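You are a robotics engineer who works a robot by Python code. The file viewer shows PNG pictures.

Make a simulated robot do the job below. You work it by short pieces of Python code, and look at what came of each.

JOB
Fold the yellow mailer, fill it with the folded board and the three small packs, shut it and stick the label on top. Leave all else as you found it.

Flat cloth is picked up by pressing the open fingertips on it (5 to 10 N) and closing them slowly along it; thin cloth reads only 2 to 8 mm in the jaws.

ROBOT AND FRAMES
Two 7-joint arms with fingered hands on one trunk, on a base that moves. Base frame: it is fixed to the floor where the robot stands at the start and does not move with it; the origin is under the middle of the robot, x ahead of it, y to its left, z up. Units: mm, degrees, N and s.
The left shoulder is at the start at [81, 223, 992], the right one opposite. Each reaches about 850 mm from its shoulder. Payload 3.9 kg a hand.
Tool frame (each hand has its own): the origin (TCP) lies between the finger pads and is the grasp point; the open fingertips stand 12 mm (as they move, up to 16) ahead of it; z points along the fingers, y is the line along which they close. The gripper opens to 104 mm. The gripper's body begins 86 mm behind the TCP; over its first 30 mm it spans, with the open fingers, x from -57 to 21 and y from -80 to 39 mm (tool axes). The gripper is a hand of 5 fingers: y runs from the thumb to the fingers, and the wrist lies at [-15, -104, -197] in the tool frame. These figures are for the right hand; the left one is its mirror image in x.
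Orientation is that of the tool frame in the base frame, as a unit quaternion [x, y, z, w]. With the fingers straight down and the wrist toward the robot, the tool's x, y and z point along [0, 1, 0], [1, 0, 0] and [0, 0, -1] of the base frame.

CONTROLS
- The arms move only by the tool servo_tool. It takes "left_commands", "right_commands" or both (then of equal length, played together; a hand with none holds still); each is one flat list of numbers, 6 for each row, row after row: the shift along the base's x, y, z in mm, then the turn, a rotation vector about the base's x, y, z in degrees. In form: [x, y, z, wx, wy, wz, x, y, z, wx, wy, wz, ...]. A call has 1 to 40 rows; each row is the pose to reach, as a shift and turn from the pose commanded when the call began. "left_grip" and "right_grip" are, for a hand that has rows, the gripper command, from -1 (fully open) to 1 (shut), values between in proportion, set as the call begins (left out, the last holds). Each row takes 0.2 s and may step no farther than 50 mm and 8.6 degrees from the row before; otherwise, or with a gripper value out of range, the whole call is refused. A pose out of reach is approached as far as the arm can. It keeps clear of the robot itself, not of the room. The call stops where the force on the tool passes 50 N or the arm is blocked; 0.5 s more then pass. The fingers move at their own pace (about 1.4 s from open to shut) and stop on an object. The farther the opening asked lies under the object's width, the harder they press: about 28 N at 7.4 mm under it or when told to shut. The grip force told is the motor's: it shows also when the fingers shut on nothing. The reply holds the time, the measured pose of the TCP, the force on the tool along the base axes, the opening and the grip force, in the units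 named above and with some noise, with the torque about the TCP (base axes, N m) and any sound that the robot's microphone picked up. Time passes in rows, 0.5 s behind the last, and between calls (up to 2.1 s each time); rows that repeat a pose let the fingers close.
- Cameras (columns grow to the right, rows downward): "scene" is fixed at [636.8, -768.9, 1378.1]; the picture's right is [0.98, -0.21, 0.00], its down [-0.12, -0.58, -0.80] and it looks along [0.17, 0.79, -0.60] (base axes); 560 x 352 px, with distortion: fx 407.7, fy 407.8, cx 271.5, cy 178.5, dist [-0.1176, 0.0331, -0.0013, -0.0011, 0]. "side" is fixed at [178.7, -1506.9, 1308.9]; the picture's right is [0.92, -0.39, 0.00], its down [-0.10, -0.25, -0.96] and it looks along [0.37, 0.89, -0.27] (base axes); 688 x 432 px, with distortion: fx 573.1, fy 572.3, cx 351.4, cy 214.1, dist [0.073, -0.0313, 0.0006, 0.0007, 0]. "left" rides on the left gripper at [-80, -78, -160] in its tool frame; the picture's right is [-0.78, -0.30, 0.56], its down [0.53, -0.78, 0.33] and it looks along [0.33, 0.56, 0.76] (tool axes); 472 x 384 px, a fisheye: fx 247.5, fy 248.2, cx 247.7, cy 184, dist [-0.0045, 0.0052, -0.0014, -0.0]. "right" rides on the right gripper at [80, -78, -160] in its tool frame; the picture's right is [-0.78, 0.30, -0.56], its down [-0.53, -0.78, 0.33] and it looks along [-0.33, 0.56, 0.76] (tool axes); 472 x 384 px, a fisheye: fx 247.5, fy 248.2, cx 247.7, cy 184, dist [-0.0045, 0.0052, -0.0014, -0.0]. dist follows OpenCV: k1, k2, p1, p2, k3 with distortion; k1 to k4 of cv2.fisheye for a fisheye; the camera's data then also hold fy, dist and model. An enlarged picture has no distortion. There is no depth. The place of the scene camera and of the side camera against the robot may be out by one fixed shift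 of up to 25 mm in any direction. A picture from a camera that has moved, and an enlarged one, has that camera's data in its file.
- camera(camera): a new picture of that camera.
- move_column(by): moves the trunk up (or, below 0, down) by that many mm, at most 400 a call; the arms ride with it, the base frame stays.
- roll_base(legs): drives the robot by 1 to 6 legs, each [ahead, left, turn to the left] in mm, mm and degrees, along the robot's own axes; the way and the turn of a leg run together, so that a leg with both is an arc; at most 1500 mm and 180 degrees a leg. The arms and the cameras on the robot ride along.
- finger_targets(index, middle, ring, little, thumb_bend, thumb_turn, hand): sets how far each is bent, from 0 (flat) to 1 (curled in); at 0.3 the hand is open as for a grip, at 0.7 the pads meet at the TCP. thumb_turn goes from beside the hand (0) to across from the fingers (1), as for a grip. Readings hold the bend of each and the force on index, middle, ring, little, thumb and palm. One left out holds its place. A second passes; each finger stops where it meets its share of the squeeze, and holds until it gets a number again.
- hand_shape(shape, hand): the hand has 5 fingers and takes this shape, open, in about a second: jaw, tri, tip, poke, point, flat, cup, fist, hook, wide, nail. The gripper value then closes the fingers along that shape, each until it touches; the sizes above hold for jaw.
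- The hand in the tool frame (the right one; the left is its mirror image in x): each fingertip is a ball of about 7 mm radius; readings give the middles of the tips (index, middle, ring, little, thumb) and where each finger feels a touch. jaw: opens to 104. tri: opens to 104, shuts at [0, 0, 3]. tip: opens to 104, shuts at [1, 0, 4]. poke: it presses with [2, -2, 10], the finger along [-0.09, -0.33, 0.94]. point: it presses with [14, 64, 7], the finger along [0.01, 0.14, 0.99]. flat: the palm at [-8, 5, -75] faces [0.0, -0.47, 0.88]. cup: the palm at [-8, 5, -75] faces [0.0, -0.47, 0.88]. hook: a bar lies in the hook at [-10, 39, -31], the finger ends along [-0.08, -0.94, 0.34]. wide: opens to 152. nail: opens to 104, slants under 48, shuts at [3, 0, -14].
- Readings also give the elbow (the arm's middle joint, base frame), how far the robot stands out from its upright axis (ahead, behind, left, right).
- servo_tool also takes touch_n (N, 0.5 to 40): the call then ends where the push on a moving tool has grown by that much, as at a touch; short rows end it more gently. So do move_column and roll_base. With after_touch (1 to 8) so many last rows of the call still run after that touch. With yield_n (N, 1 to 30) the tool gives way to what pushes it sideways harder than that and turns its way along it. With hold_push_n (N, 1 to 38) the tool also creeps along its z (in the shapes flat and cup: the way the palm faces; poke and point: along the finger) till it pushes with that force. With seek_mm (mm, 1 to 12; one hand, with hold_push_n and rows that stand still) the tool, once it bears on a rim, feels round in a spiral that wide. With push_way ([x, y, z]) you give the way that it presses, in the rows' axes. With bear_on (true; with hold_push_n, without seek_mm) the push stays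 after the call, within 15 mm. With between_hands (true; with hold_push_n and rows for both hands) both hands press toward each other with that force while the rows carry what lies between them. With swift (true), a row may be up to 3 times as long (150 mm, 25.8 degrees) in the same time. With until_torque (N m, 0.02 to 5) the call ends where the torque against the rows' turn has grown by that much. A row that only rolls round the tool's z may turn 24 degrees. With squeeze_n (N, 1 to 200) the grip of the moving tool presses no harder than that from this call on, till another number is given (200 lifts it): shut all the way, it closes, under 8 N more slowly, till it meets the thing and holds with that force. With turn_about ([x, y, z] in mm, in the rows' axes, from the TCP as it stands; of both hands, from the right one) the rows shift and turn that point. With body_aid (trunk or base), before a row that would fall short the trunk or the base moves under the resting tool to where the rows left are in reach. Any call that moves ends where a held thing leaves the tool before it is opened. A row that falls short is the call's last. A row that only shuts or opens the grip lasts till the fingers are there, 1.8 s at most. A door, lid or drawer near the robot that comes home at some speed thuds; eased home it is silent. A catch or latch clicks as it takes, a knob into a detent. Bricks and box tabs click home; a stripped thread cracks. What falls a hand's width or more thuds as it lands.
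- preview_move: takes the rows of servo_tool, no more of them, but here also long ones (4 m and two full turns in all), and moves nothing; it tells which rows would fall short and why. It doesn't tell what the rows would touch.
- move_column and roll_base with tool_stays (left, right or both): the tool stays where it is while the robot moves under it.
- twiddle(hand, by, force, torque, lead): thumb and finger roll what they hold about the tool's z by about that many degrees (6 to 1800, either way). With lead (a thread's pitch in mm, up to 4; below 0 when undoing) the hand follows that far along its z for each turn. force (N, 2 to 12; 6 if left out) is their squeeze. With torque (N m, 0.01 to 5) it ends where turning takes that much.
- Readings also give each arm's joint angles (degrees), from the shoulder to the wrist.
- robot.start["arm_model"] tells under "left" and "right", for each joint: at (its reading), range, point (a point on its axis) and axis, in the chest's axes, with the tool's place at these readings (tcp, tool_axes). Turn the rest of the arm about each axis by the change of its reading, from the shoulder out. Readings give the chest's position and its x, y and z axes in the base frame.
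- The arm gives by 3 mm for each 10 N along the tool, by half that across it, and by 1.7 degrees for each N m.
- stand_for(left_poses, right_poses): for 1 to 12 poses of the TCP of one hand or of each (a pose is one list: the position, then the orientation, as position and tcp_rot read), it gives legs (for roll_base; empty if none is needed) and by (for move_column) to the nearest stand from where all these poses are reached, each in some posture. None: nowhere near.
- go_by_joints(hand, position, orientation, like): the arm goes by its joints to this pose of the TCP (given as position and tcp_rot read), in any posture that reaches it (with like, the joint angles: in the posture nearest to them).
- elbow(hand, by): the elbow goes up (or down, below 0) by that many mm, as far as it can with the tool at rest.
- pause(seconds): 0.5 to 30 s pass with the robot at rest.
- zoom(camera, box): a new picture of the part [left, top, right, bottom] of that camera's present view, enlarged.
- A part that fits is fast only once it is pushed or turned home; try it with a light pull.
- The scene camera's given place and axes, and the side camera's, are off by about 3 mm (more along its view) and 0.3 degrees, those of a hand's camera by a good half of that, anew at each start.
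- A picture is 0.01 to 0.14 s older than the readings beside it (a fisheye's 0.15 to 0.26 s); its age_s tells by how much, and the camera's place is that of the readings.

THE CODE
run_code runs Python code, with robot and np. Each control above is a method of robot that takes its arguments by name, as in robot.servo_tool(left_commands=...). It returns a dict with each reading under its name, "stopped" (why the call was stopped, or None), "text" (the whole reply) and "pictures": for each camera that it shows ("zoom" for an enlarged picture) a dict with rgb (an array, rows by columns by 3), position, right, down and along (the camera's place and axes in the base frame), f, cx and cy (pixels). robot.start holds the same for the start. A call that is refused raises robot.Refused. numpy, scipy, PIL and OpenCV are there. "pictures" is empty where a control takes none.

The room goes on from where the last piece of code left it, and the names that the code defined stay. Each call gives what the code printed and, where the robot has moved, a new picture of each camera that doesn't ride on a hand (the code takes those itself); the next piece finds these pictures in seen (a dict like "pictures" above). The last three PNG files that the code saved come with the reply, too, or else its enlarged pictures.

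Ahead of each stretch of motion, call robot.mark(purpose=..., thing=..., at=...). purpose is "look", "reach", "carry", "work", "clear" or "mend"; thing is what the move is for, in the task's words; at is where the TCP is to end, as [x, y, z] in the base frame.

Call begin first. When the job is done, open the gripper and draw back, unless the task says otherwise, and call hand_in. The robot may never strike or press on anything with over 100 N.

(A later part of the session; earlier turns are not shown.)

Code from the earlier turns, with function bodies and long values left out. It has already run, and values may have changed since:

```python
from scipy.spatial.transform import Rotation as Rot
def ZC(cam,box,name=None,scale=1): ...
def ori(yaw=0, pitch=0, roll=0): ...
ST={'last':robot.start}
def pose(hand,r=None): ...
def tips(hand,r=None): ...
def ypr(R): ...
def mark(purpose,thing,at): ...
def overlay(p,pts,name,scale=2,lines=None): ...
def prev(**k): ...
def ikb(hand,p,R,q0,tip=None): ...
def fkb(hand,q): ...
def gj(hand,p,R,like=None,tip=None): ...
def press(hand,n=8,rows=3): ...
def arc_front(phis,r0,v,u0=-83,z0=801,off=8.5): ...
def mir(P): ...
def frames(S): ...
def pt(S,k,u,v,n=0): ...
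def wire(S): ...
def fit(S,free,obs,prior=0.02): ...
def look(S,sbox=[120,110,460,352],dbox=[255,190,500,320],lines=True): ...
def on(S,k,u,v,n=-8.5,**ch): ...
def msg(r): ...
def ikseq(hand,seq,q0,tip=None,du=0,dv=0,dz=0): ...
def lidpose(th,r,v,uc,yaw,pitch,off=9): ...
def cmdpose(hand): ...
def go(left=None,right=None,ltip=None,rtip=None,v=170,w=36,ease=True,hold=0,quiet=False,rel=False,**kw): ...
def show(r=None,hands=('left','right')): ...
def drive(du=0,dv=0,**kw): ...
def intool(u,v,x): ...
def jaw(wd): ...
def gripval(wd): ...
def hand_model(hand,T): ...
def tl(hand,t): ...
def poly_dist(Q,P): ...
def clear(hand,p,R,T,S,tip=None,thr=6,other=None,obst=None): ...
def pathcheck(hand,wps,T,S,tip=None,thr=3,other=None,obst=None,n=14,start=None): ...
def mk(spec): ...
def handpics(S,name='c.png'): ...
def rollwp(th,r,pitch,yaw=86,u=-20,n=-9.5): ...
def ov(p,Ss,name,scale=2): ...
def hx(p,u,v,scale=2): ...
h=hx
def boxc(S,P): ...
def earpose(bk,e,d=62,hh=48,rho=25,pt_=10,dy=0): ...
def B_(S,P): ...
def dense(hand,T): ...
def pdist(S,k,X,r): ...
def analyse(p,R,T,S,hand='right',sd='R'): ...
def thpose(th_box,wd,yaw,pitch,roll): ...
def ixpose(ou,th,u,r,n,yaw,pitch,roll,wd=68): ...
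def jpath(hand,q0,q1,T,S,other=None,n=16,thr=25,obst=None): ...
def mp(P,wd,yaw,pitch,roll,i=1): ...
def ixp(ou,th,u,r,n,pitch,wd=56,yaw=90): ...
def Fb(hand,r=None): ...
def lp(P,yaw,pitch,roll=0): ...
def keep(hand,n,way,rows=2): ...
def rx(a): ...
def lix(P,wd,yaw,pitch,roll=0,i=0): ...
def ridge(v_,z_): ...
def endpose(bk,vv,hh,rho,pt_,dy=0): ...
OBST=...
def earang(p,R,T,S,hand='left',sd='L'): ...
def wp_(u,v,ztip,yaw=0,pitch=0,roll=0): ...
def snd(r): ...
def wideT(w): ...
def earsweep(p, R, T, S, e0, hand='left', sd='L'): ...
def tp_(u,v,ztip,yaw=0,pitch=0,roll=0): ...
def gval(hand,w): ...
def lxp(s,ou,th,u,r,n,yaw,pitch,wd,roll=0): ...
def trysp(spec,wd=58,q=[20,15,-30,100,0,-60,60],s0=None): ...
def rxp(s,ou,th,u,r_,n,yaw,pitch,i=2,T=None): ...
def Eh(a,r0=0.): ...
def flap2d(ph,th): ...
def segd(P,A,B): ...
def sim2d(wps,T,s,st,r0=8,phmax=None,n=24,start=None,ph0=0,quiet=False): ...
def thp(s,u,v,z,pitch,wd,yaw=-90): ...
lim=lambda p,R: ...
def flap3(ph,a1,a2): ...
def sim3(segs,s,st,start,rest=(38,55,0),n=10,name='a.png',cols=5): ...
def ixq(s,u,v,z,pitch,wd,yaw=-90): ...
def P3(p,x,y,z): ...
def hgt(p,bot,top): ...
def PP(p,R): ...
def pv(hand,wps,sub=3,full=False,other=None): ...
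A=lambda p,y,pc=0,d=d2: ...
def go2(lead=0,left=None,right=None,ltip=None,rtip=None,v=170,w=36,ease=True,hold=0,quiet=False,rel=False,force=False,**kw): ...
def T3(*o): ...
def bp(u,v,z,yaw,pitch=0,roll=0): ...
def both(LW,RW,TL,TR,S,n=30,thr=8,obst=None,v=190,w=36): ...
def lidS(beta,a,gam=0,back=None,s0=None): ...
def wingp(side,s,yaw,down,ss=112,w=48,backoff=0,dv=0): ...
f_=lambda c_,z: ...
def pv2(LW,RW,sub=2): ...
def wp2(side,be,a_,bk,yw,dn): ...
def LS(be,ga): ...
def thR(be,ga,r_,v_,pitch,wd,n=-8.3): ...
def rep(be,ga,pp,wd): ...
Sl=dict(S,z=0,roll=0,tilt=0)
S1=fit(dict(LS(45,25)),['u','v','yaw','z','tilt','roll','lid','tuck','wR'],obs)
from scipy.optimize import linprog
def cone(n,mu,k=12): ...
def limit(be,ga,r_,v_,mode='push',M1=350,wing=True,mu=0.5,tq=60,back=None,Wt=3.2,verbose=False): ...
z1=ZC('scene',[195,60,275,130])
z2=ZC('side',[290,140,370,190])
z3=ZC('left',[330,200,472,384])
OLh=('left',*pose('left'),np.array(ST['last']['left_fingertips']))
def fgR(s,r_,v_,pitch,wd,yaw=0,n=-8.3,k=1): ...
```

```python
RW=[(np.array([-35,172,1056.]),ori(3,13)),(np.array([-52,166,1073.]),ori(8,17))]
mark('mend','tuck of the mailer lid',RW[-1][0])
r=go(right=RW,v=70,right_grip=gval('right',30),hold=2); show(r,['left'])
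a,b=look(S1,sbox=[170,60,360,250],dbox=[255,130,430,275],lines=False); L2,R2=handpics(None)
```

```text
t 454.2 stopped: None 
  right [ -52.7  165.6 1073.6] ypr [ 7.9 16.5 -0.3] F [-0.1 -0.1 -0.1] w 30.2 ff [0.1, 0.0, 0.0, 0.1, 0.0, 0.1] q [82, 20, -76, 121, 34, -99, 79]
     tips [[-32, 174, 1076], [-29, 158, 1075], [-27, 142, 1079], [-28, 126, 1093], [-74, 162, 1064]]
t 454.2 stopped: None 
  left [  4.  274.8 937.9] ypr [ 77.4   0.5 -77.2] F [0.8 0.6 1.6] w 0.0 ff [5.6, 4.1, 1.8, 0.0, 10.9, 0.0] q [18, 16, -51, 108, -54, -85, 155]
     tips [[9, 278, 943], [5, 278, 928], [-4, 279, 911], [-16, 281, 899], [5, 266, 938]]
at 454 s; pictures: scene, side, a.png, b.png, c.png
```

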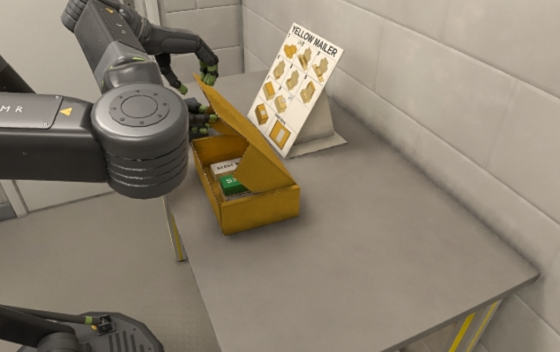

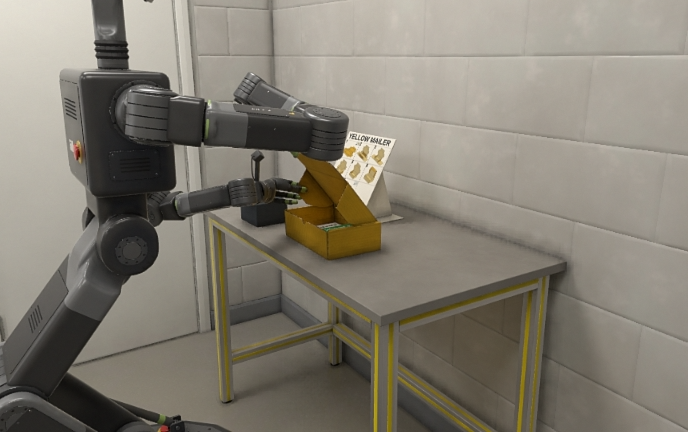

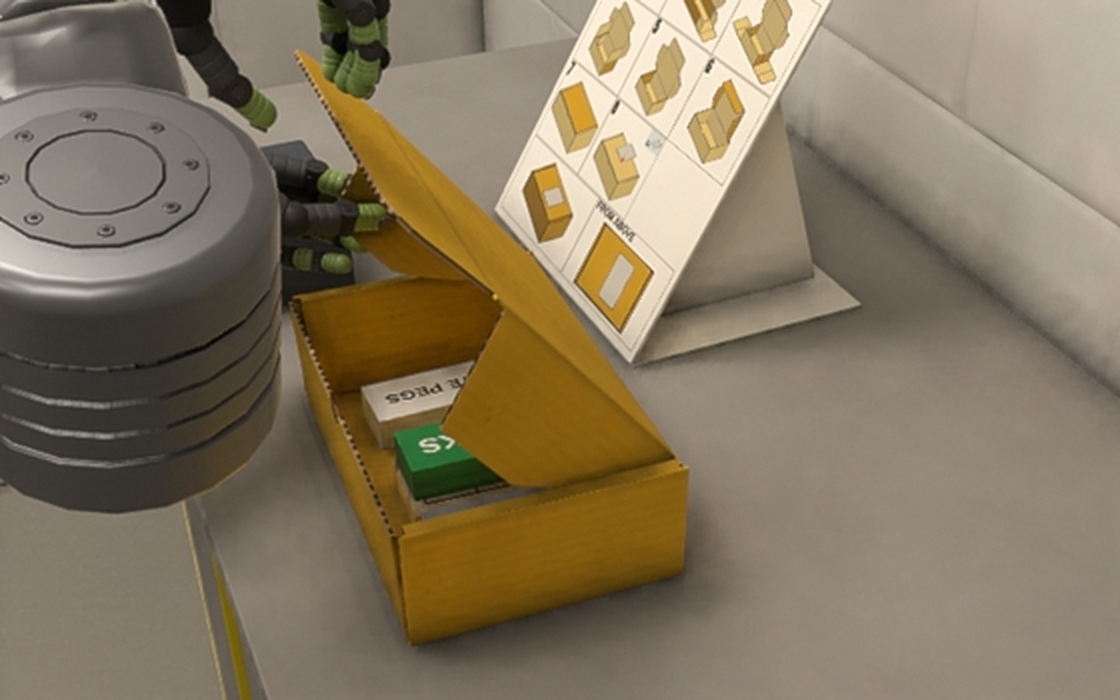

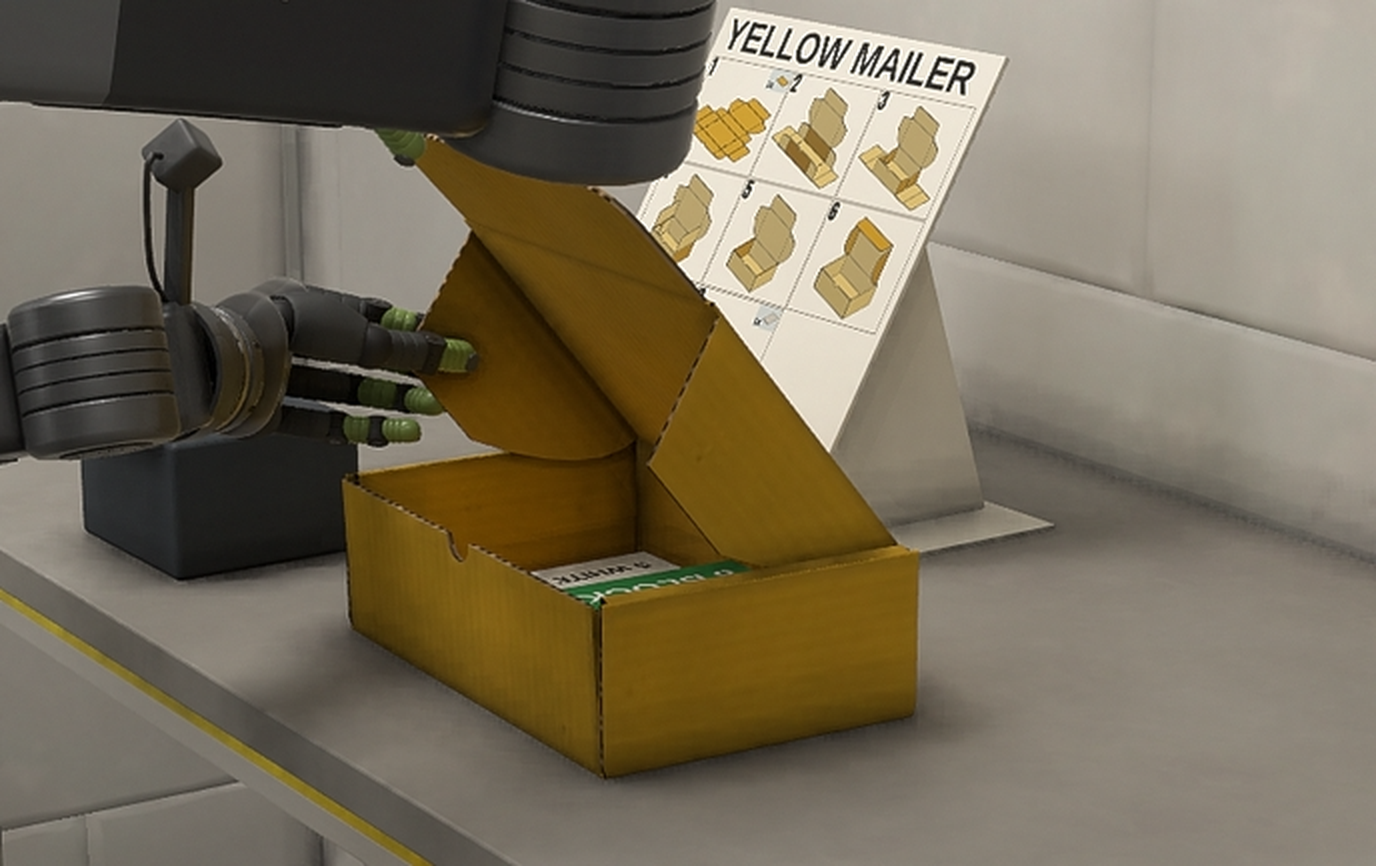

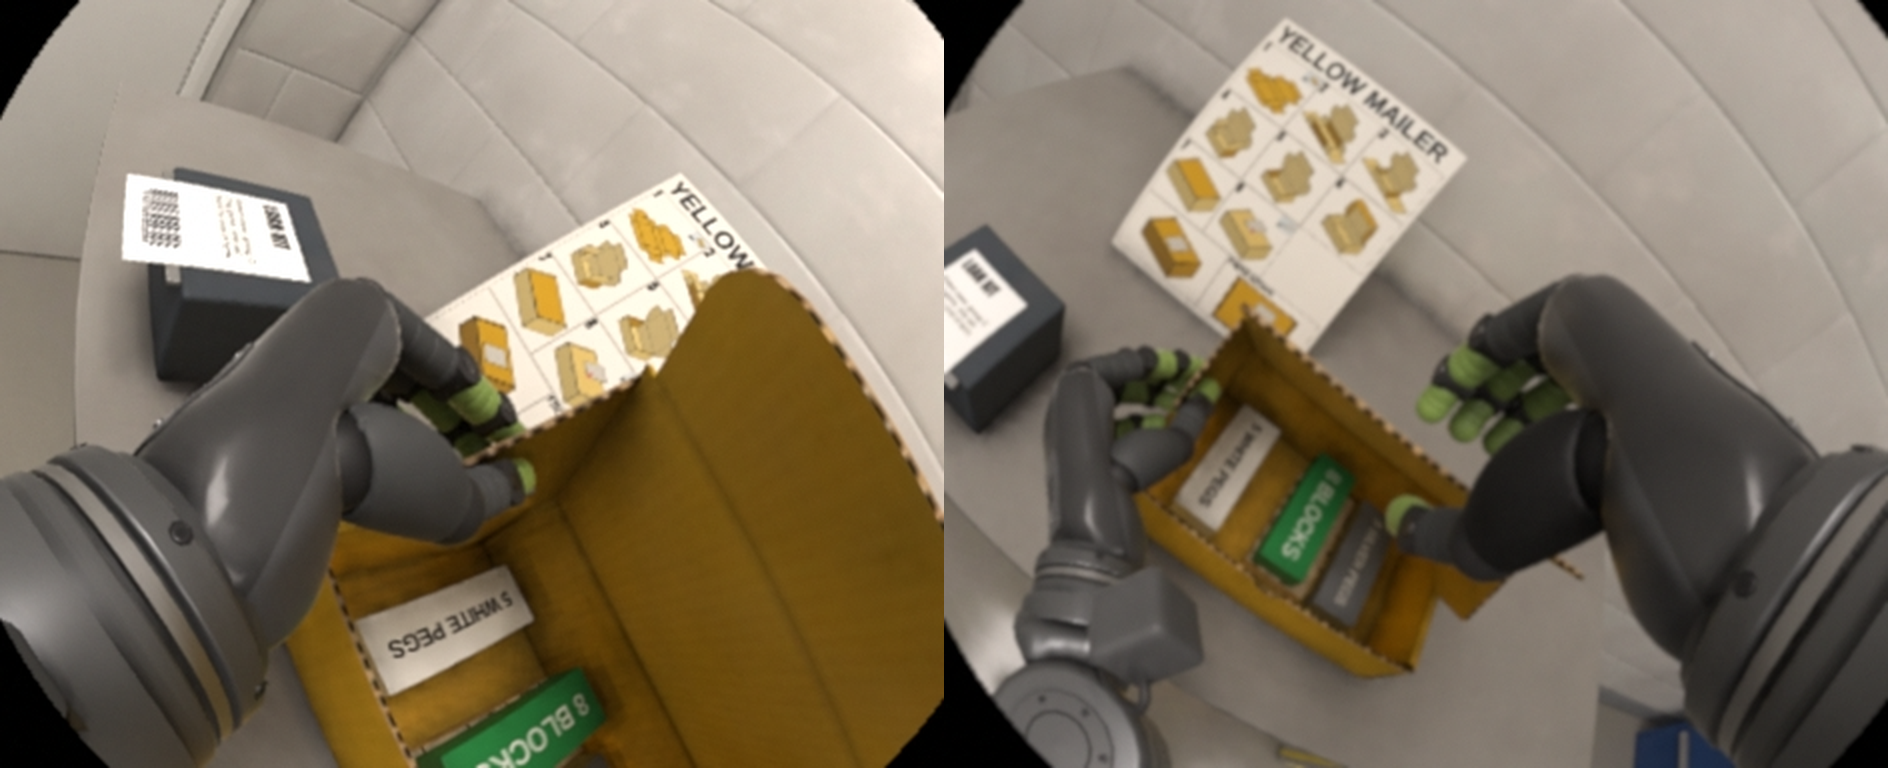

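```python
obs=[(h(b,603,776),'base',(-81.5,-128)),(h(b,914,714),'base',(81.5,-128)),(h(b,353,627),'base',(-81.5,128)),(h(b,603,603),'outR',(-82.5,-207)),(h(b,918,550),'outR',(82.5,-207)),
(h(b,344,482),'front',(-160,125.5)),(h(b,895,546),'lid',(159,-117)),(h(b,712,303),'lid',(319,-117)),(h(b,649,462),'wR',(288,-187)),(h(b,598,189),'tuck',(391,-95)),
(h(a,412,644),'base',(-81.5,-128)),(h(a,686,575),'base',(81.5,-128)),(h(a,688,467),'outR',(82.5,-207)),(h(a,404,535),'outR',(-82.5,-207)),(h(a,675,459),'lid',(159,-117)),(h(a,498,297),'lid',(319,-117)),(h(a,441,425),'wR',(288,-187)),(h(a,298,51),'tuck',(389,100))]
S2=fit(dict(LS(50,3)),['u','v','yaw','z','tilt','roll','lid','tuck','wR'],obs)
overlay(a,None,'a.png',2,wire(S2)); overlay(b,None,'b.png',2,wire(S2)); L2,R2=handpics(S2)
print(pt(S2,'lid',319,15).round(),pt(S2,'tuck',391,15).round())
```

```text
rms 1.2 {'u': 28.0, 'v': 150.2, 'yaw': -1.6, 'front': 88.6, 'back': 90.5, 'lid': 37.9, 'z': -0.8, 'tuck': 3.7, 'wR': 89.1, 'ebR': 90, 'efR': 87.2, 'outR': 90, 'rollR': 180, 'ebL': 90, 'tilt': 0.3, 'roll': -0.4, 'efL': 90, 'outL': 90, 'rollL': 180, 'wL': 89}
[  11.  167. 1003.] [ -37.  169. 1057.]
at 454 s; pictures: a.png, b.png, c.png
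```

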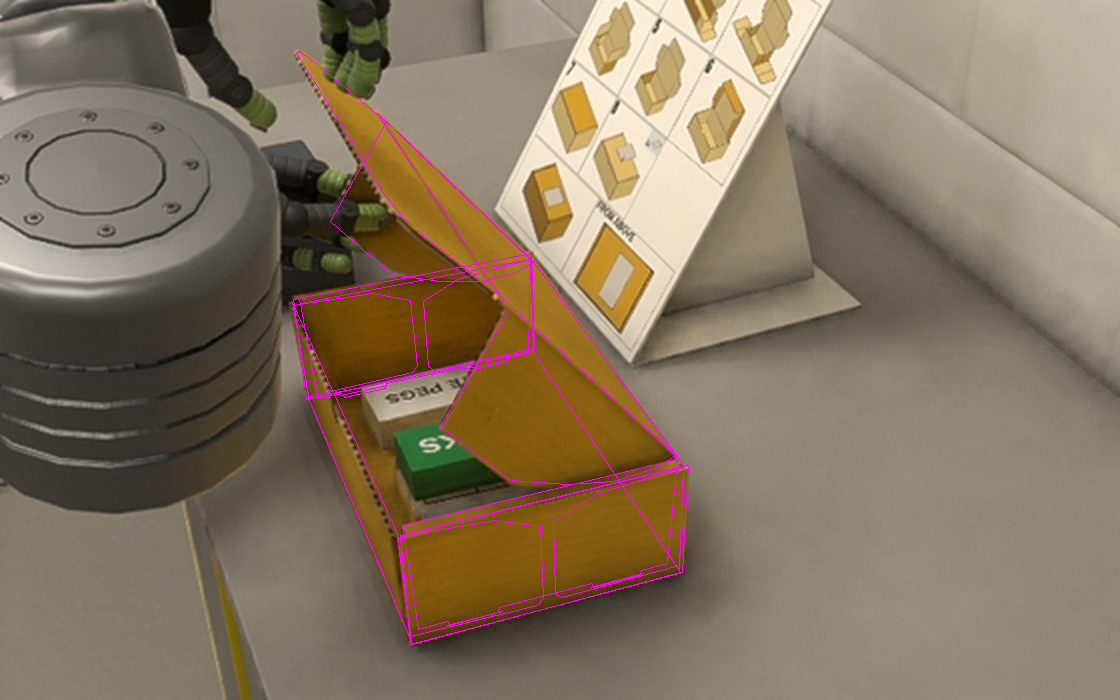

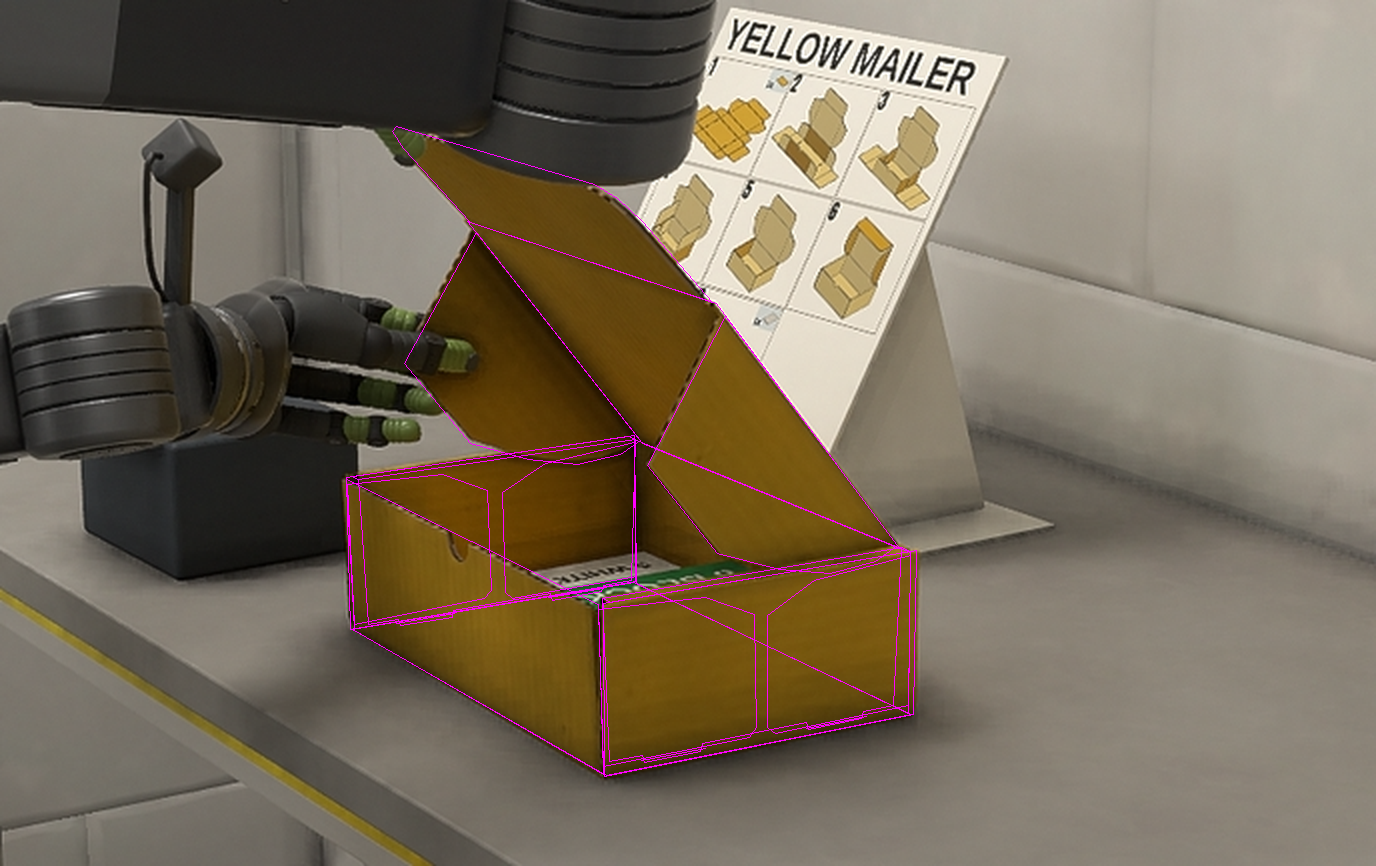

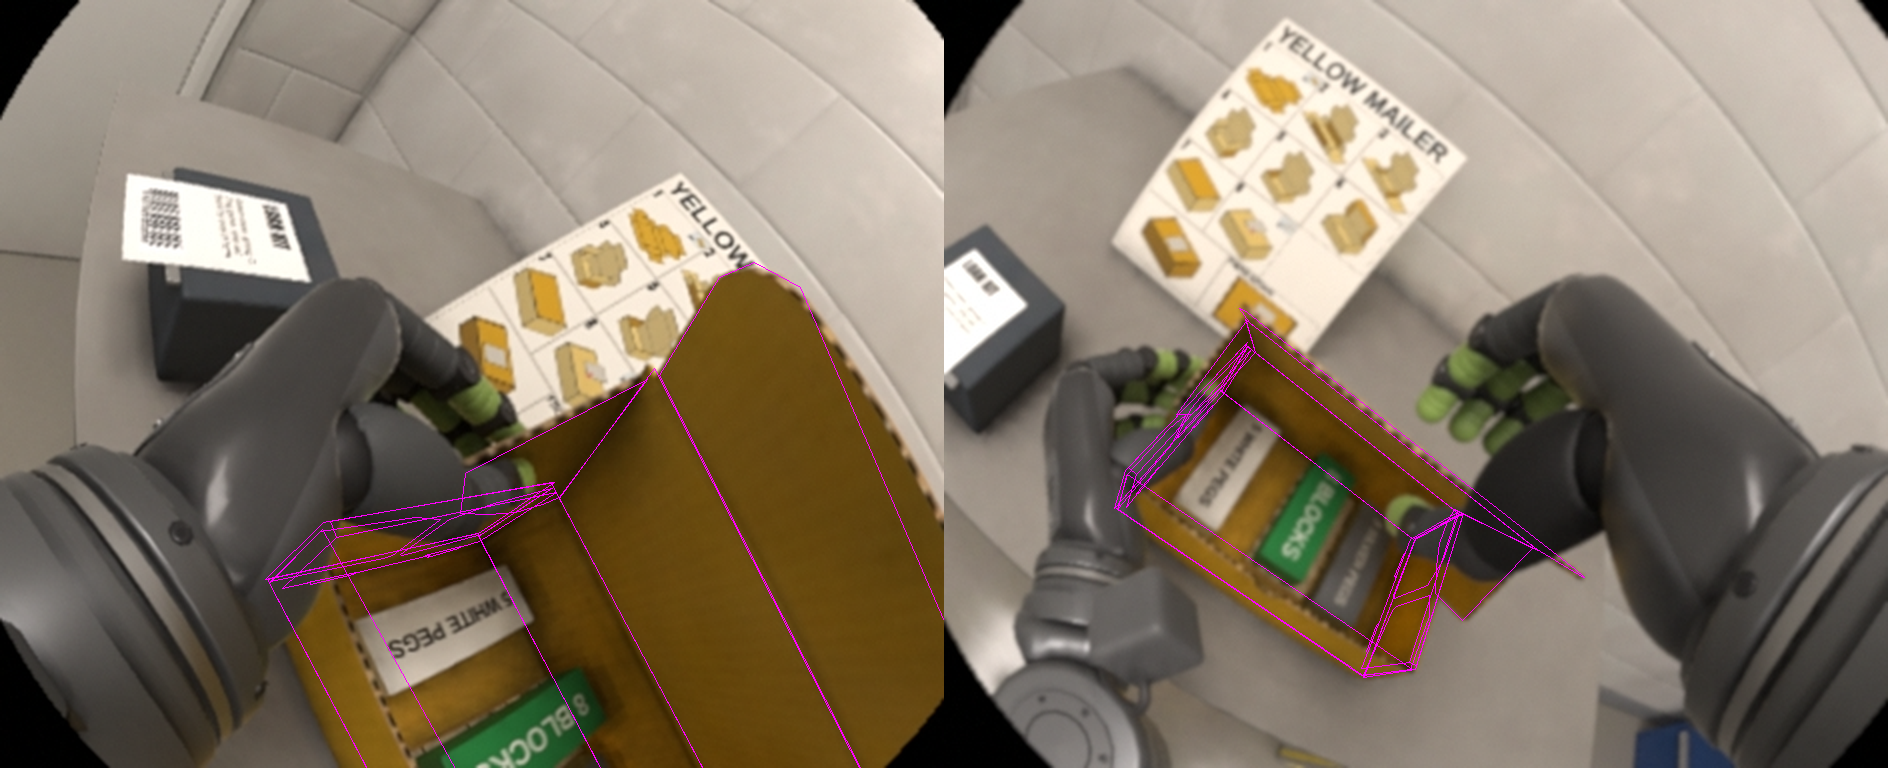

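```python
Sl=dict(Sl,u=28.0,v=150.2,yaw=-1.6)
def arc(C,eps,r_,v_,pitch,yaw,wd,n=8.3):
    R=ori(Sl['yaw']+yaw,pitch); e=np.radians(eps); Rz=Rot.from_euler('z',Sl['yaw'],degrees=True).as_matrix()
    t=Rz@np.array([-np.cos(e),0,np.sin(e)]); nn=Rz@np.array([np.sin(e),0,np.cos(e)]); ax=Rz[:,1]
    T=jaw(wd)[:3]@R.T; k=(T@nn).argmin()
    return np.array(C,float)+t*(r_-T[k]@t)+nn*(n-T[k]@nn)+ax*(v_-T[1]@ax),R
C0=pt(LS(51.6,0),'lid',319,0); print(C0)
RW=[arc(C0,48,65,12,17,8,30),arc(C0+[-2,0,-1],35,63,12,17,8,30),arc(C0+[-4,0,-2],22,61,12,18,8,30),arc(C0+[-5,0,-3],8,60,12,20,9,30)]
for p_,R_ in RW: print(p_.round(),clear('right',p_,R_,jaw(30),None,other=OLh))
mark('work','tuck of the mailer lid',RW[-1][0])
r=go(right=RW,v=45,hold=3); show(r,['left']); print(r['right_ft_torque'],r['left_ft_torque'])
a,b=look(LS(50,42),sbox=[170,60,360,250],dbox=[255,130,430,275]); L2,R2=handpics(LS(50,42))
```

```text
[   9.4  150.7 1003.9]
[ -48.  172. 1055.] 
[ -60.  172. 1043.] 
[ -68.  173. 1029.] 
[ -74.  172. 1013.] HAND thumb1/cam 24
t 457.3 stopped: None 
  right [ -73.1  171.2 1016.1] ypr [ 7.1 20.2  0. ] F [ 0.3 -0.7  5.7] w 29.8 ff [0.1, 5.6, 0.0, 0.0, 0.0, 0.0] q [77, 20, -84, 125, 21, -100, 86]
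     tips [[-53, 180, 1019], [-50, 163, 1019], [-49, 147, 1023], [-50, 131, 1036], [-93, 169, 1005]]
t 457.3 stopped: None 
  left [  3.5 274.  935.5] ypr [ 77.4   0.5 -77.2] F [-0.2 -0.6 -0.4] w 0.4 ff [5.3, 3.3, 2.0, 0.0, 11.6, 0.0] q [18, 16, -51, 108, -54, -85, 155]
     tips [[8, 276, 940], [4, 277, 925], [-2, 279, 910], [-16, 280, 897], [4, 264, 936]]
[0.0, -0.13, -0.03] [0.08, 0.03, -0.02]
at 457 s; pictures: scene, side, a.png, b.png, c.png
```

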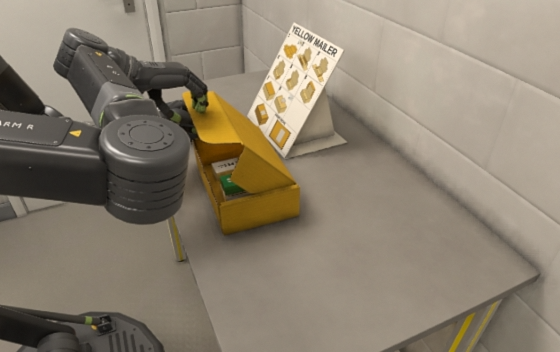

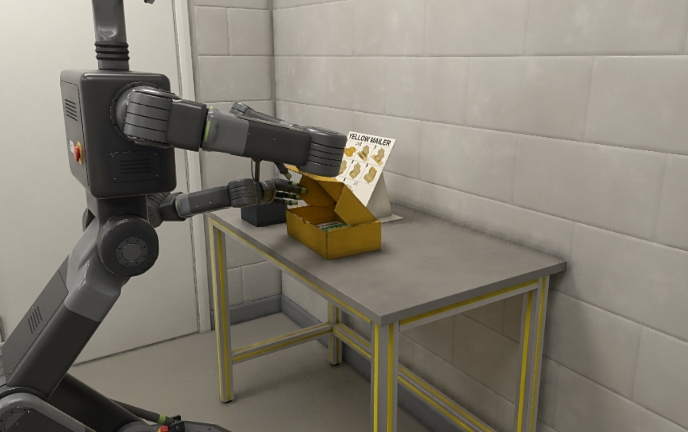

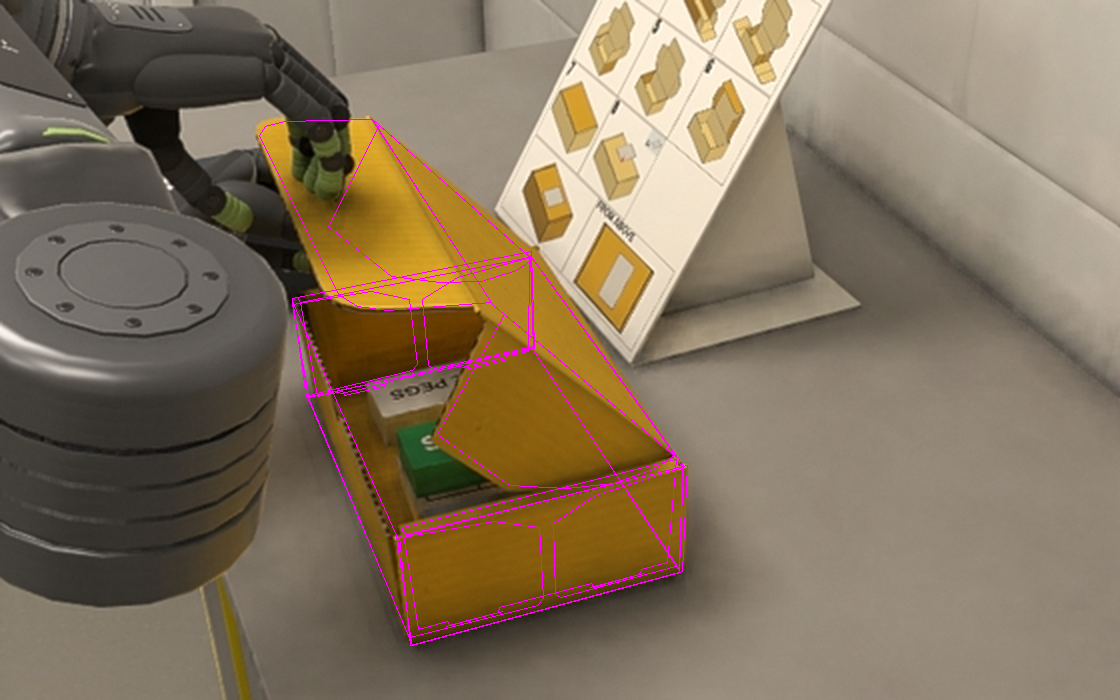

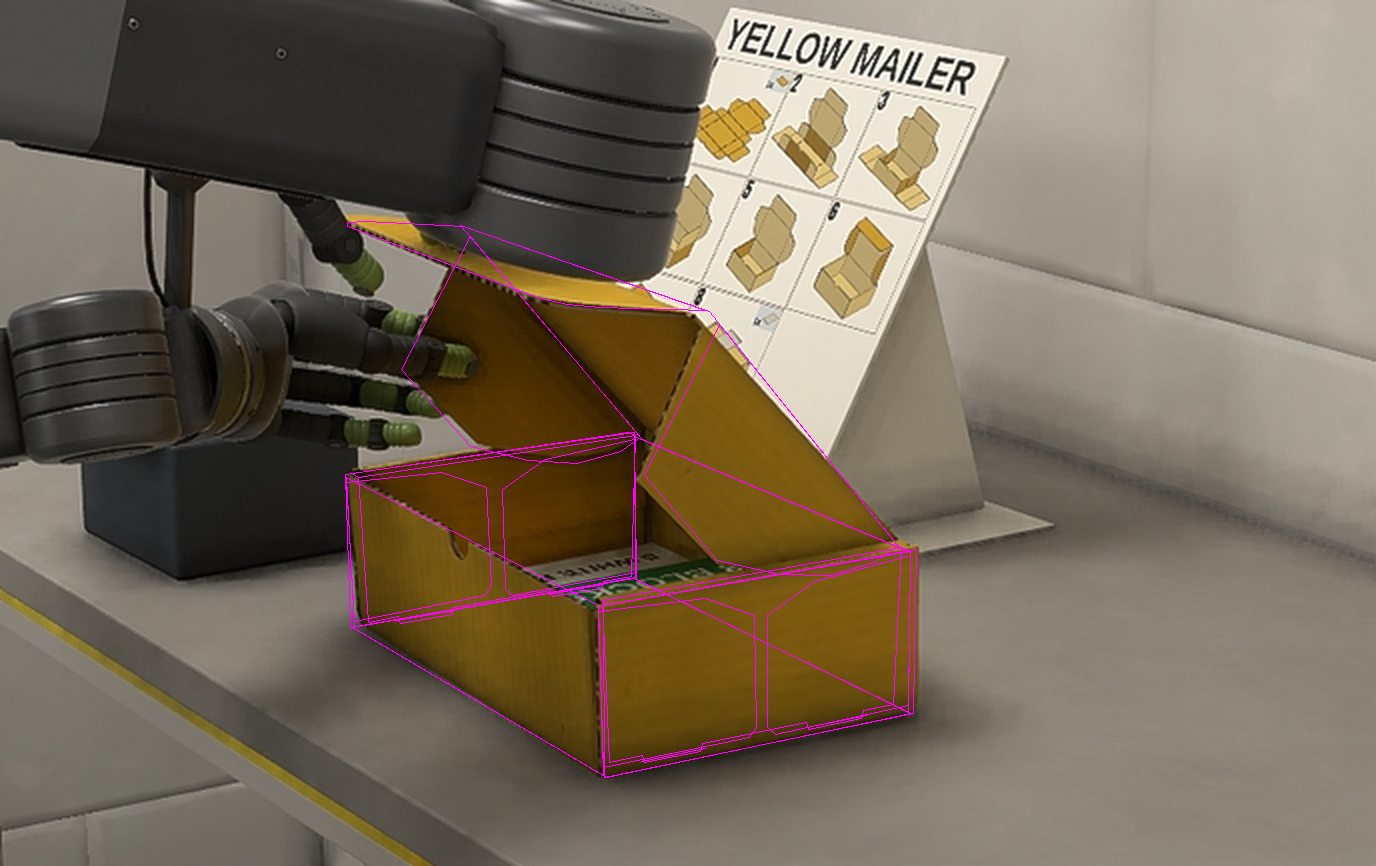

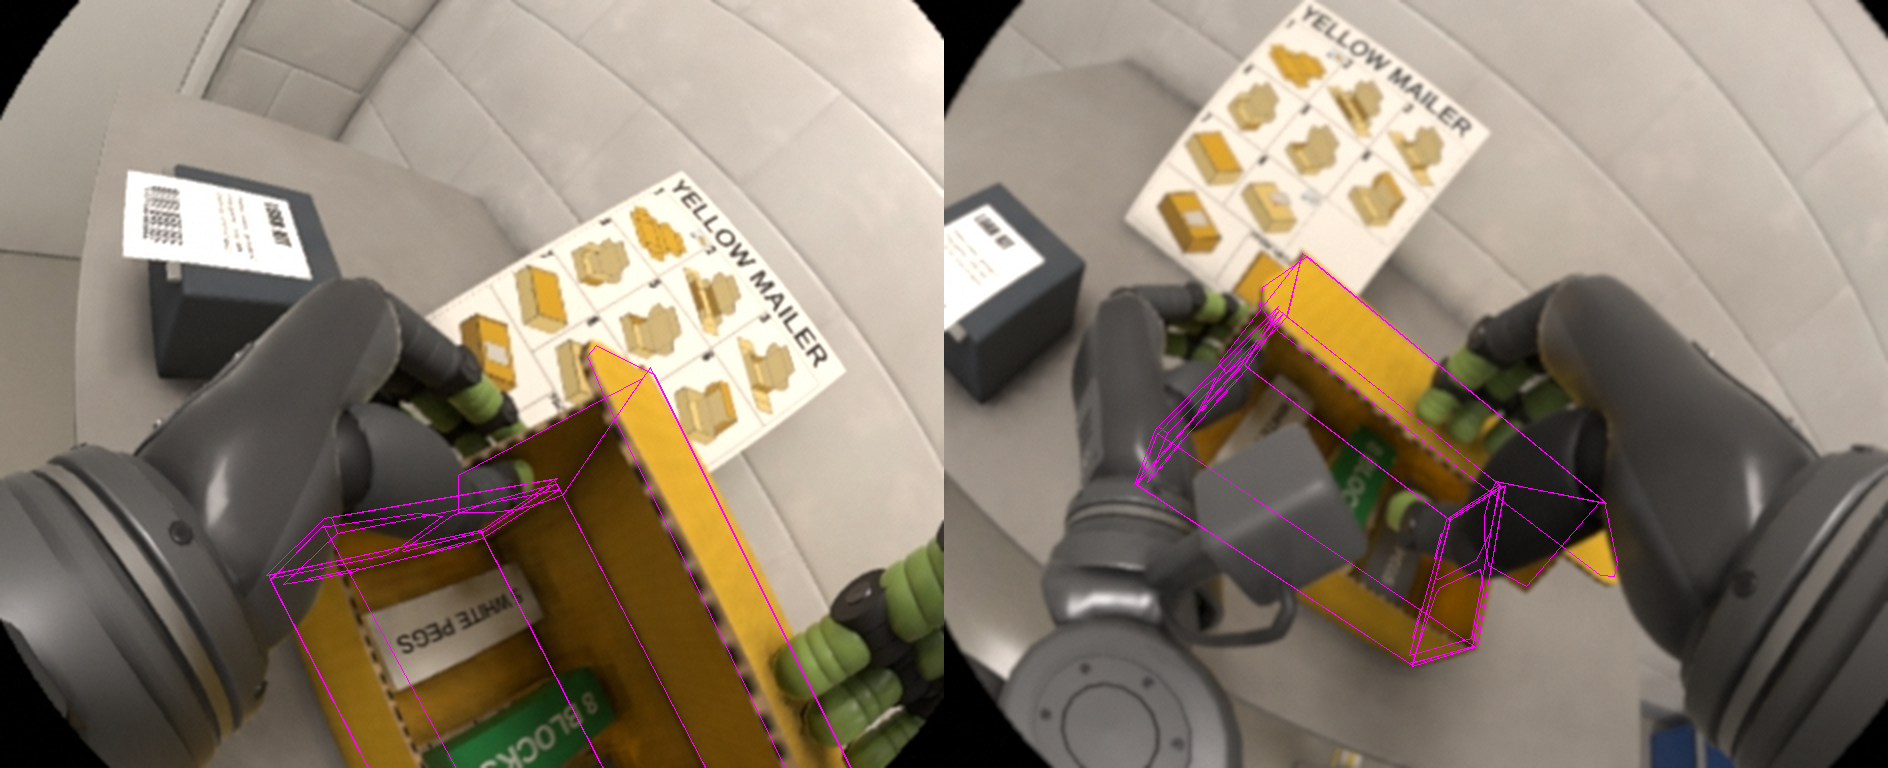

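```python
obs=[(h(b,603,776),'base',(-81.5,-128)),(h(b,916,712),'base',(81.5,-128)),(h(b,358,622),'base',(-81.5,128)),(h(b,349,477),'front',(-160,125.5)),(h(b,897,541),'lid',(159,-117)),(h(b,696,316),'lid',(319,-117)),(h(b,638,478),'wR',(288,-187)),(h(b,528,297),'tuck',(391,-95)),
(h(a,412,644),'base',(-81.5,-128)),(h(a,688,573),'base',(81.5,-128)),(h(a,480,312),'lid',(319,-117)),(h(a,371,119),'lid',(319,117)),(h(a,433,438),'wR',(288,-187)),(h(a,258,127),'tuck',(385,108)),(h(a,331,297),'tuck',(385,-108)),(h(a,535,248),'lid',(159,117))]
S3=fit(dict(LS(48,37)),['u','v','yaw','z','tilt','roll','lid','tuck','wR'],obs)
overlay(a,None,'a.png',2,wire(S3)); overlay(b,None,'b.png',2,wire(S3))
C1=pt(S3,'lid',319,0); print(C1.round(1),pt(S3,'tuck',391,15).round())
Rf,tf=frames(S3)['tuck']; print(((tips('right')-tf)@Rf).round())
OLh=('left',*pose('left'),np.array(ST['last']['left_fingertips']))
Sl=dict(Sl,u=S3['u'],v=S3['v'],yaw=S3['yaw'])
for v_,yw in((12,9),(8,14),(4,18)):
  for e_,p_ in((-5,22),(-15,26),(-25,31),(-35,36),(-45,42)):
    pp=arc(C1,e_,58,v_,p_,yw,30); s=dict(S3,tuck=180-S3['back']-S3['lid']+S3['tilt']-e_); print(v_,yw,e_,round(s['tuck']),pp[0].round(),clear('right',*pp,jaw(30),s,thr=0,other=OLh),'|',clear('left',*OLh[1:],s,thr=8))
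```

```text
rms 1.92 {'u': 30.0, 'v': 149.4, 'yaw': -2.7, 'front': 88.6, 'back': 90.5, 'lid': 40.4, 'z': 2.5, 'tuck': 37.6, 'wR': 87.9, 'ebR': 90, 'efR': 87.2, 'outR': 90, 'rollR': 180, 'ebL': 90, 'tilt': -1.6, 'roll': 0.1, 'efL': 90, 'outL': 90, 'rollL': 180, 'wL': 89}
[   0.6  150.4 1001.2] [ -70.  169. 1014.]
[[376.  27.  -8.]
 [373.  10.  -9.]
 [371.  -5. -13.]
 [374. -22. -26.]
 [413.  14.  12.]]
12 9 -5 52 [ -80.  174. 1000.] tuck/middle2 -1, HAND thumb1/cam 15 | wL/thumb2 -6
12 9 -15 62 [-80. 174. 988.] tuck/middle2 -1, HAND thumb1/cam 12 | wL/thumb2 -6
12 9 -25 72 [-77. 174. 976.] tuck/middle2 -1, HAND thumb1/cam 12 | tuck/thumb1 4, wL/thumb2 -6
12 9 -35 82 [-72. 174. 965.] tuck/middle2 -1, HAND flange/wrist 14 | tuck/thumb1 -2, wL/thumb2 -6
12 9 -45 92 [-66. 173. 954.] tuck/middle2 -1, HAND cam/wrist -3 | tuck/thumb1 -8, wL/thumb2 -6
8 14 -5 52 [ -81.  168. 1000.] tuck/middle2 -1 | wL/thumb2 -6
8 14 -15 62 [-80. 168. 988.] tuck/middle2 -1, HAND thumb1/cam 23 | wL/thumb2 -6
8 14 -25 72 [-78. 168. 976.] tuck/middle2 -1, HAND thumb1/cam 24 | tuck/thumb1 4, wL/thumb2 -6
8 14 -35 82 [-73. 168. 965.] tuck/middle2 -1, HAND cam/wrist 20 | tuck/thumb1 -2, wL/thumb2 -6
8 14 -45 92 [-67. 168. 954.] tuck/middle2 -1, HAND cam/wrist -4 | tuck/thumb1 -8, wL/thumb2 -6
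4 18 -5 52 [ -82.  162. 1000.] tuck/middle2 -1 | wL/thumb2 -6
4 18 -15 62 [-81. 162. 988.] tuck/middle2 -1 | wL/thumb2 -6
4 18 -25 72 [-78. 162. 976.] tuck/middle2 -1 | tuck/thumb1 4, wL/thumb2 -6
4 18 -35 82 [-74. 162. 965.] tuck/middle2 -1, HAND cam/wrist 23 | tuck/thumb1 -2, wL/thumb2 -6
4 18 -45 92 [-67. 162. 954.] tuck/middle2 -1, HAND cam/wrist 0 | tuck/thumb1 -8, wL/thumb2 -6
at 457 s; pictures: a.png, b.png
```

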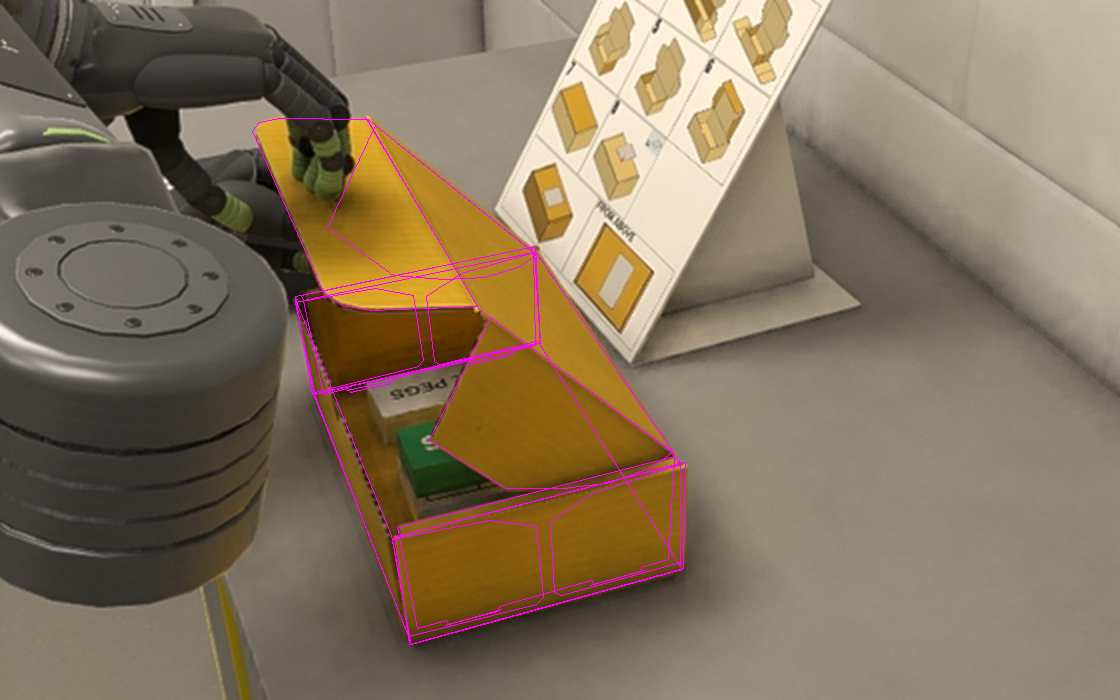

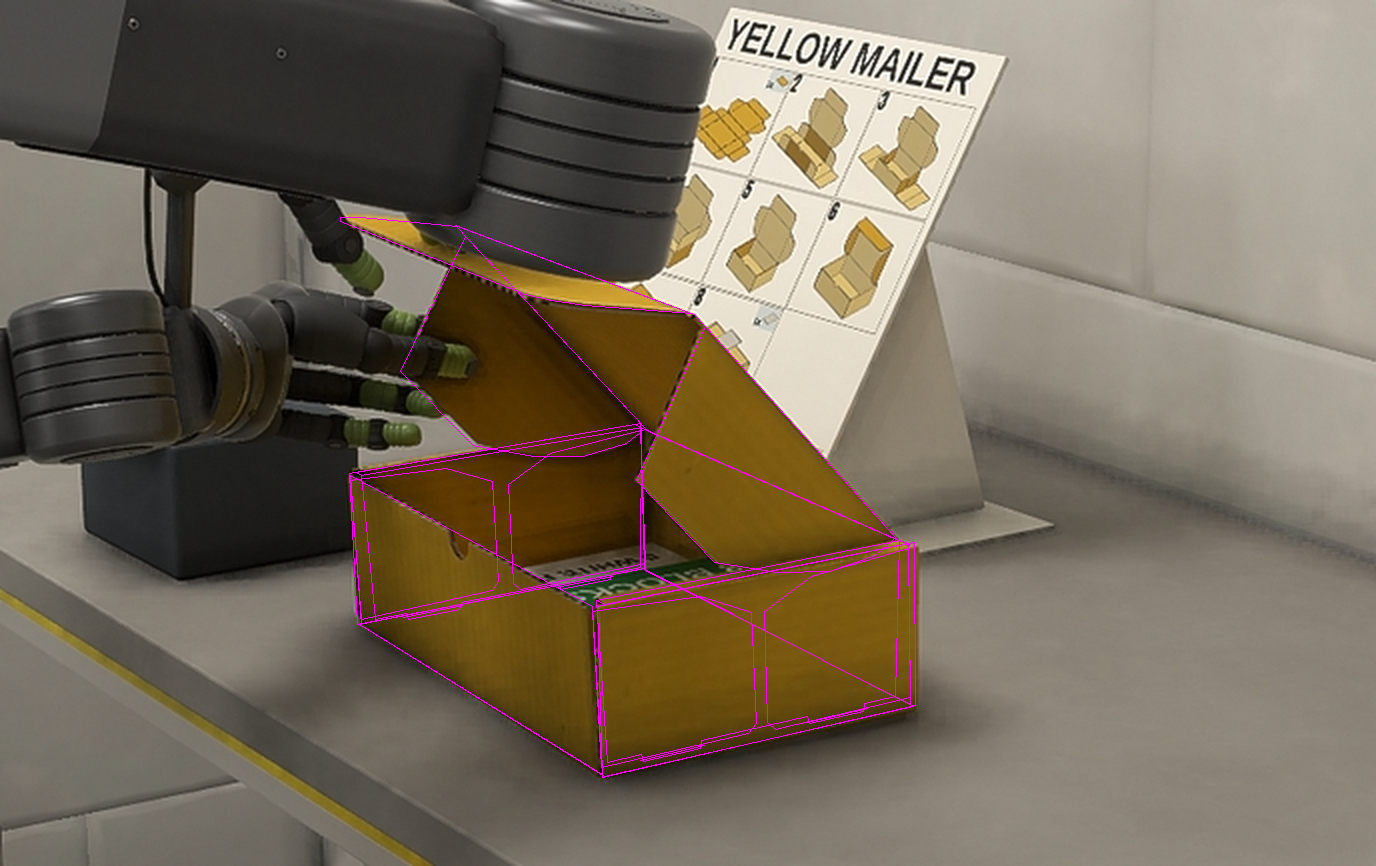

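```python
pL,RL=cmdpose('left'); TL=np.array(ST['last']['left_fingertips']); piv=np.array([0,-3,3.])
def Lrot(d,dy=0):
    ax=Rot.from_euler('z',Sl['yaw'],degrees=True).apply([0,1,0]); R=(Rot.from_rotvec([0,0,dy],degrees=True)*Rot.from_rotvec(-ax*d,degrees=True)).as_matrix()@RL
    return pL+RL@piv-R@piv,R
for d,dy in((0,0),(10,0),(18,0),(25,0),(15,-8)):
    lp=Lrot(d,dy); print(d,dy,lp[0].round(),ypr(lp[1]),'wrist',(lp[0]+lp[1]@[15,-104,-197]).round(),[ (ga,clear('left',*lp,TL,dict(S3,tuck=ga),thr=4,obst=OBST).replace('wL/thumb2 -6','')) for ga in(75,85,95)])
    print('    ',[clear('right',*arc(C1,e_,58,8,p_,12,30),jaw(30),None,other=('left',*lp,TL)) for e_,p_ in((-25,30),(-35,35),(-42,38))])
pv('left',[Lrot(18)],full=True)
```

```text
0 0 [  3. 274. 937.] [ 77.4   0.5 -77.2] wrist [-210.  213.  966.] [(75, 'tuck/thumb1 -1, wL/thumb2 -5'), (85, 'tuck/thumb1 -7, wL/thumb2 -5'), (95, 'tuck/thumb2 -9, wL/thumb2 -5')]
     ['HAND thumb1/cam 21', 'HAND cam/wrist 20', 'HAND cam/wrist 6']
10 0 [  3. 274. 937.] [ 47.2  30.9 -86.6] wrist [-212.  213.  929.] [(75, 'wL/thumb2 -5'), (85, 'tuck/thumb1 3, wL/thumb2 -5'), (95, 'tuck/thumb2 -3, wL/thumb2 -5')]
     ['', '', '']
18 0 [  3. 274. 937.] [-70.9 149.2 -84.2] wrist [-208.  213.  899.] [(75, 'wL/thumb2 -5'), (85, 'wL/thumb2 -5'), (95, 'tuck/little2 2, wL/thumb2 -5')]
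     ['', '', '']
25 0 [  3. 274. 936.] [-82.7 161.1 -77.4] wrist [-202.  212.  874.] [(75, 'wL/thumb2 -5'), (85, 'tuck/little2 4, wL/thumb2 -5'), (95, 'tuck/little2 2, wL/thumb2 -5')]
     ['', '', '']
15 -8 [  4. 274. 937.] [-59.  129.2 -86.7] wrist [-216.  243.  910.] [(75, 'wL/thumb2 -5'), (85, 'wL/thumb2 -5'), (95, 'tuck/thumb2 3, wL/thumb2 -5')]
     ['', '', '']
left 3 every row is in reach
left fingertips at the last pose, as now bent (base frame): [[697.0, 76.0, 943.0], [698.0, 78.0, 927.0], [696.0, 78.0, 910.0], [686.0, 78.0, 894.0], [697.0, 63.0, 936.0]]
at 457 s; pictures: scene, side
```

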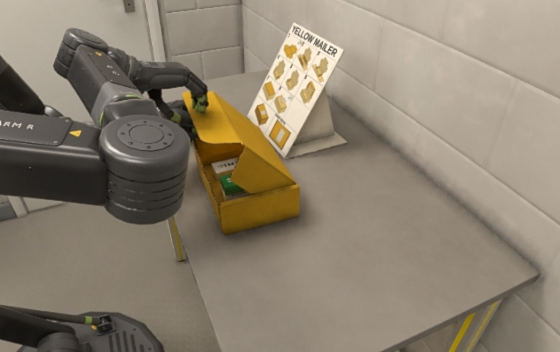

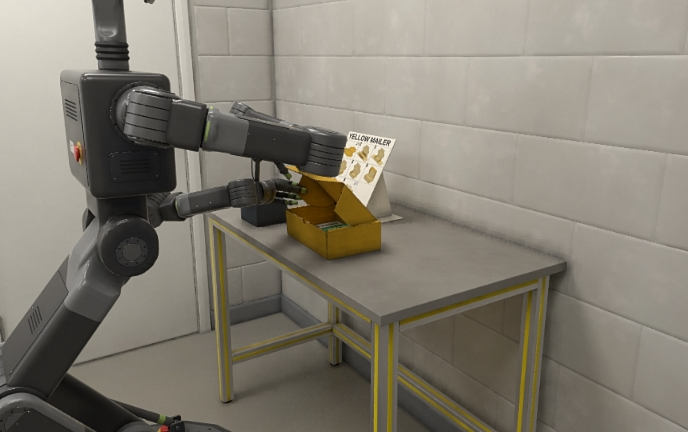

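```python
TL=tl('left',np.array(ST['last']['left_fingertips']))
lp=Lrot(16)
print([ (ga,clear('left',*lp,TL,dict(S3,tuck=ga),thr=8,obst=OBST)) for ga in(75,85,95)])
RW=[arc(C1+[3,0,1],-4,57,11,24,10,30),arc(C1+[5,0,2],-18,57,10,30,11,30),arc(C1+[7,0,2],-31,57,10,35,11,30)]
LW=[Lrot(6),Lrot(12),Lrot(16)]
for (p_,R_),l_ in zip(RW,LW): print(p_.round(),clear('right',p_,R_,jaw(30),None,other=('left',*l_,TL)))
mark('work','tuck of the mailer lid',RW[-1][0])
r=go(right=RW,left=LW,v=40,w=12,hold=3); print(r['right_ft_torque'],r['left_ft_torque'])
a,b=look(LS(51,82),sbox=[170,60,360,250],dbox=[255,130,430,275]); L2,R2=handpics(LS(51,82))
```

```text
[(75, 'outL/little2 3, spL/little2 3, inL/little2 5, wL/thumb2 -5'), (85, 'outL/little2 3, spL/little2 3, inL/little2 5, wL/thumb2 -5'), (95, 'tuck/thumb2 1, outL/little2 3, spL/little2 3, inL/little2 5, wL/thumb2 -5')]
[ -76.  172. 1001.] 
[-73. 171. 986.] 
[-67. 171. 972.] 
t 460.5 stopped: None 
  left [  2.6 273.8 935.6] ypr [-53.7 132.1 -86.2] F [ 0.6  0.4 -0.1] w 0.1 ff [3.9, 4.1, 3.3, 0.0, 11.2, 0.1] q [9, 9, -42, 99, -79, -69, 172]
     tips [[7, 277, 942], [8, 278, 925], [4, 278, 910], [-6, 280, 893], [3, 264, 936]]
  right [-67.4 170.4 972. ] ypr [ 8.5 35.1 -0.1] F [-1.1 -0.3  4.4] w 29.8 ff [0.0, 4.4, 0.0, 0.1, 0.0, 0.0] q [71, 21, -98, 125, -6, -96, 94]
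     tips [[-48, 179, 981], [-47, 164, 981], [-45, 147, 984], [-49, 130, 996], [-84, 168, 956]]
[-0.05, -0.11, -0.06] [0.13, 0.12, 0.02]
at 461 s; pictures: scene, side, a.png, b.png, c.png
```

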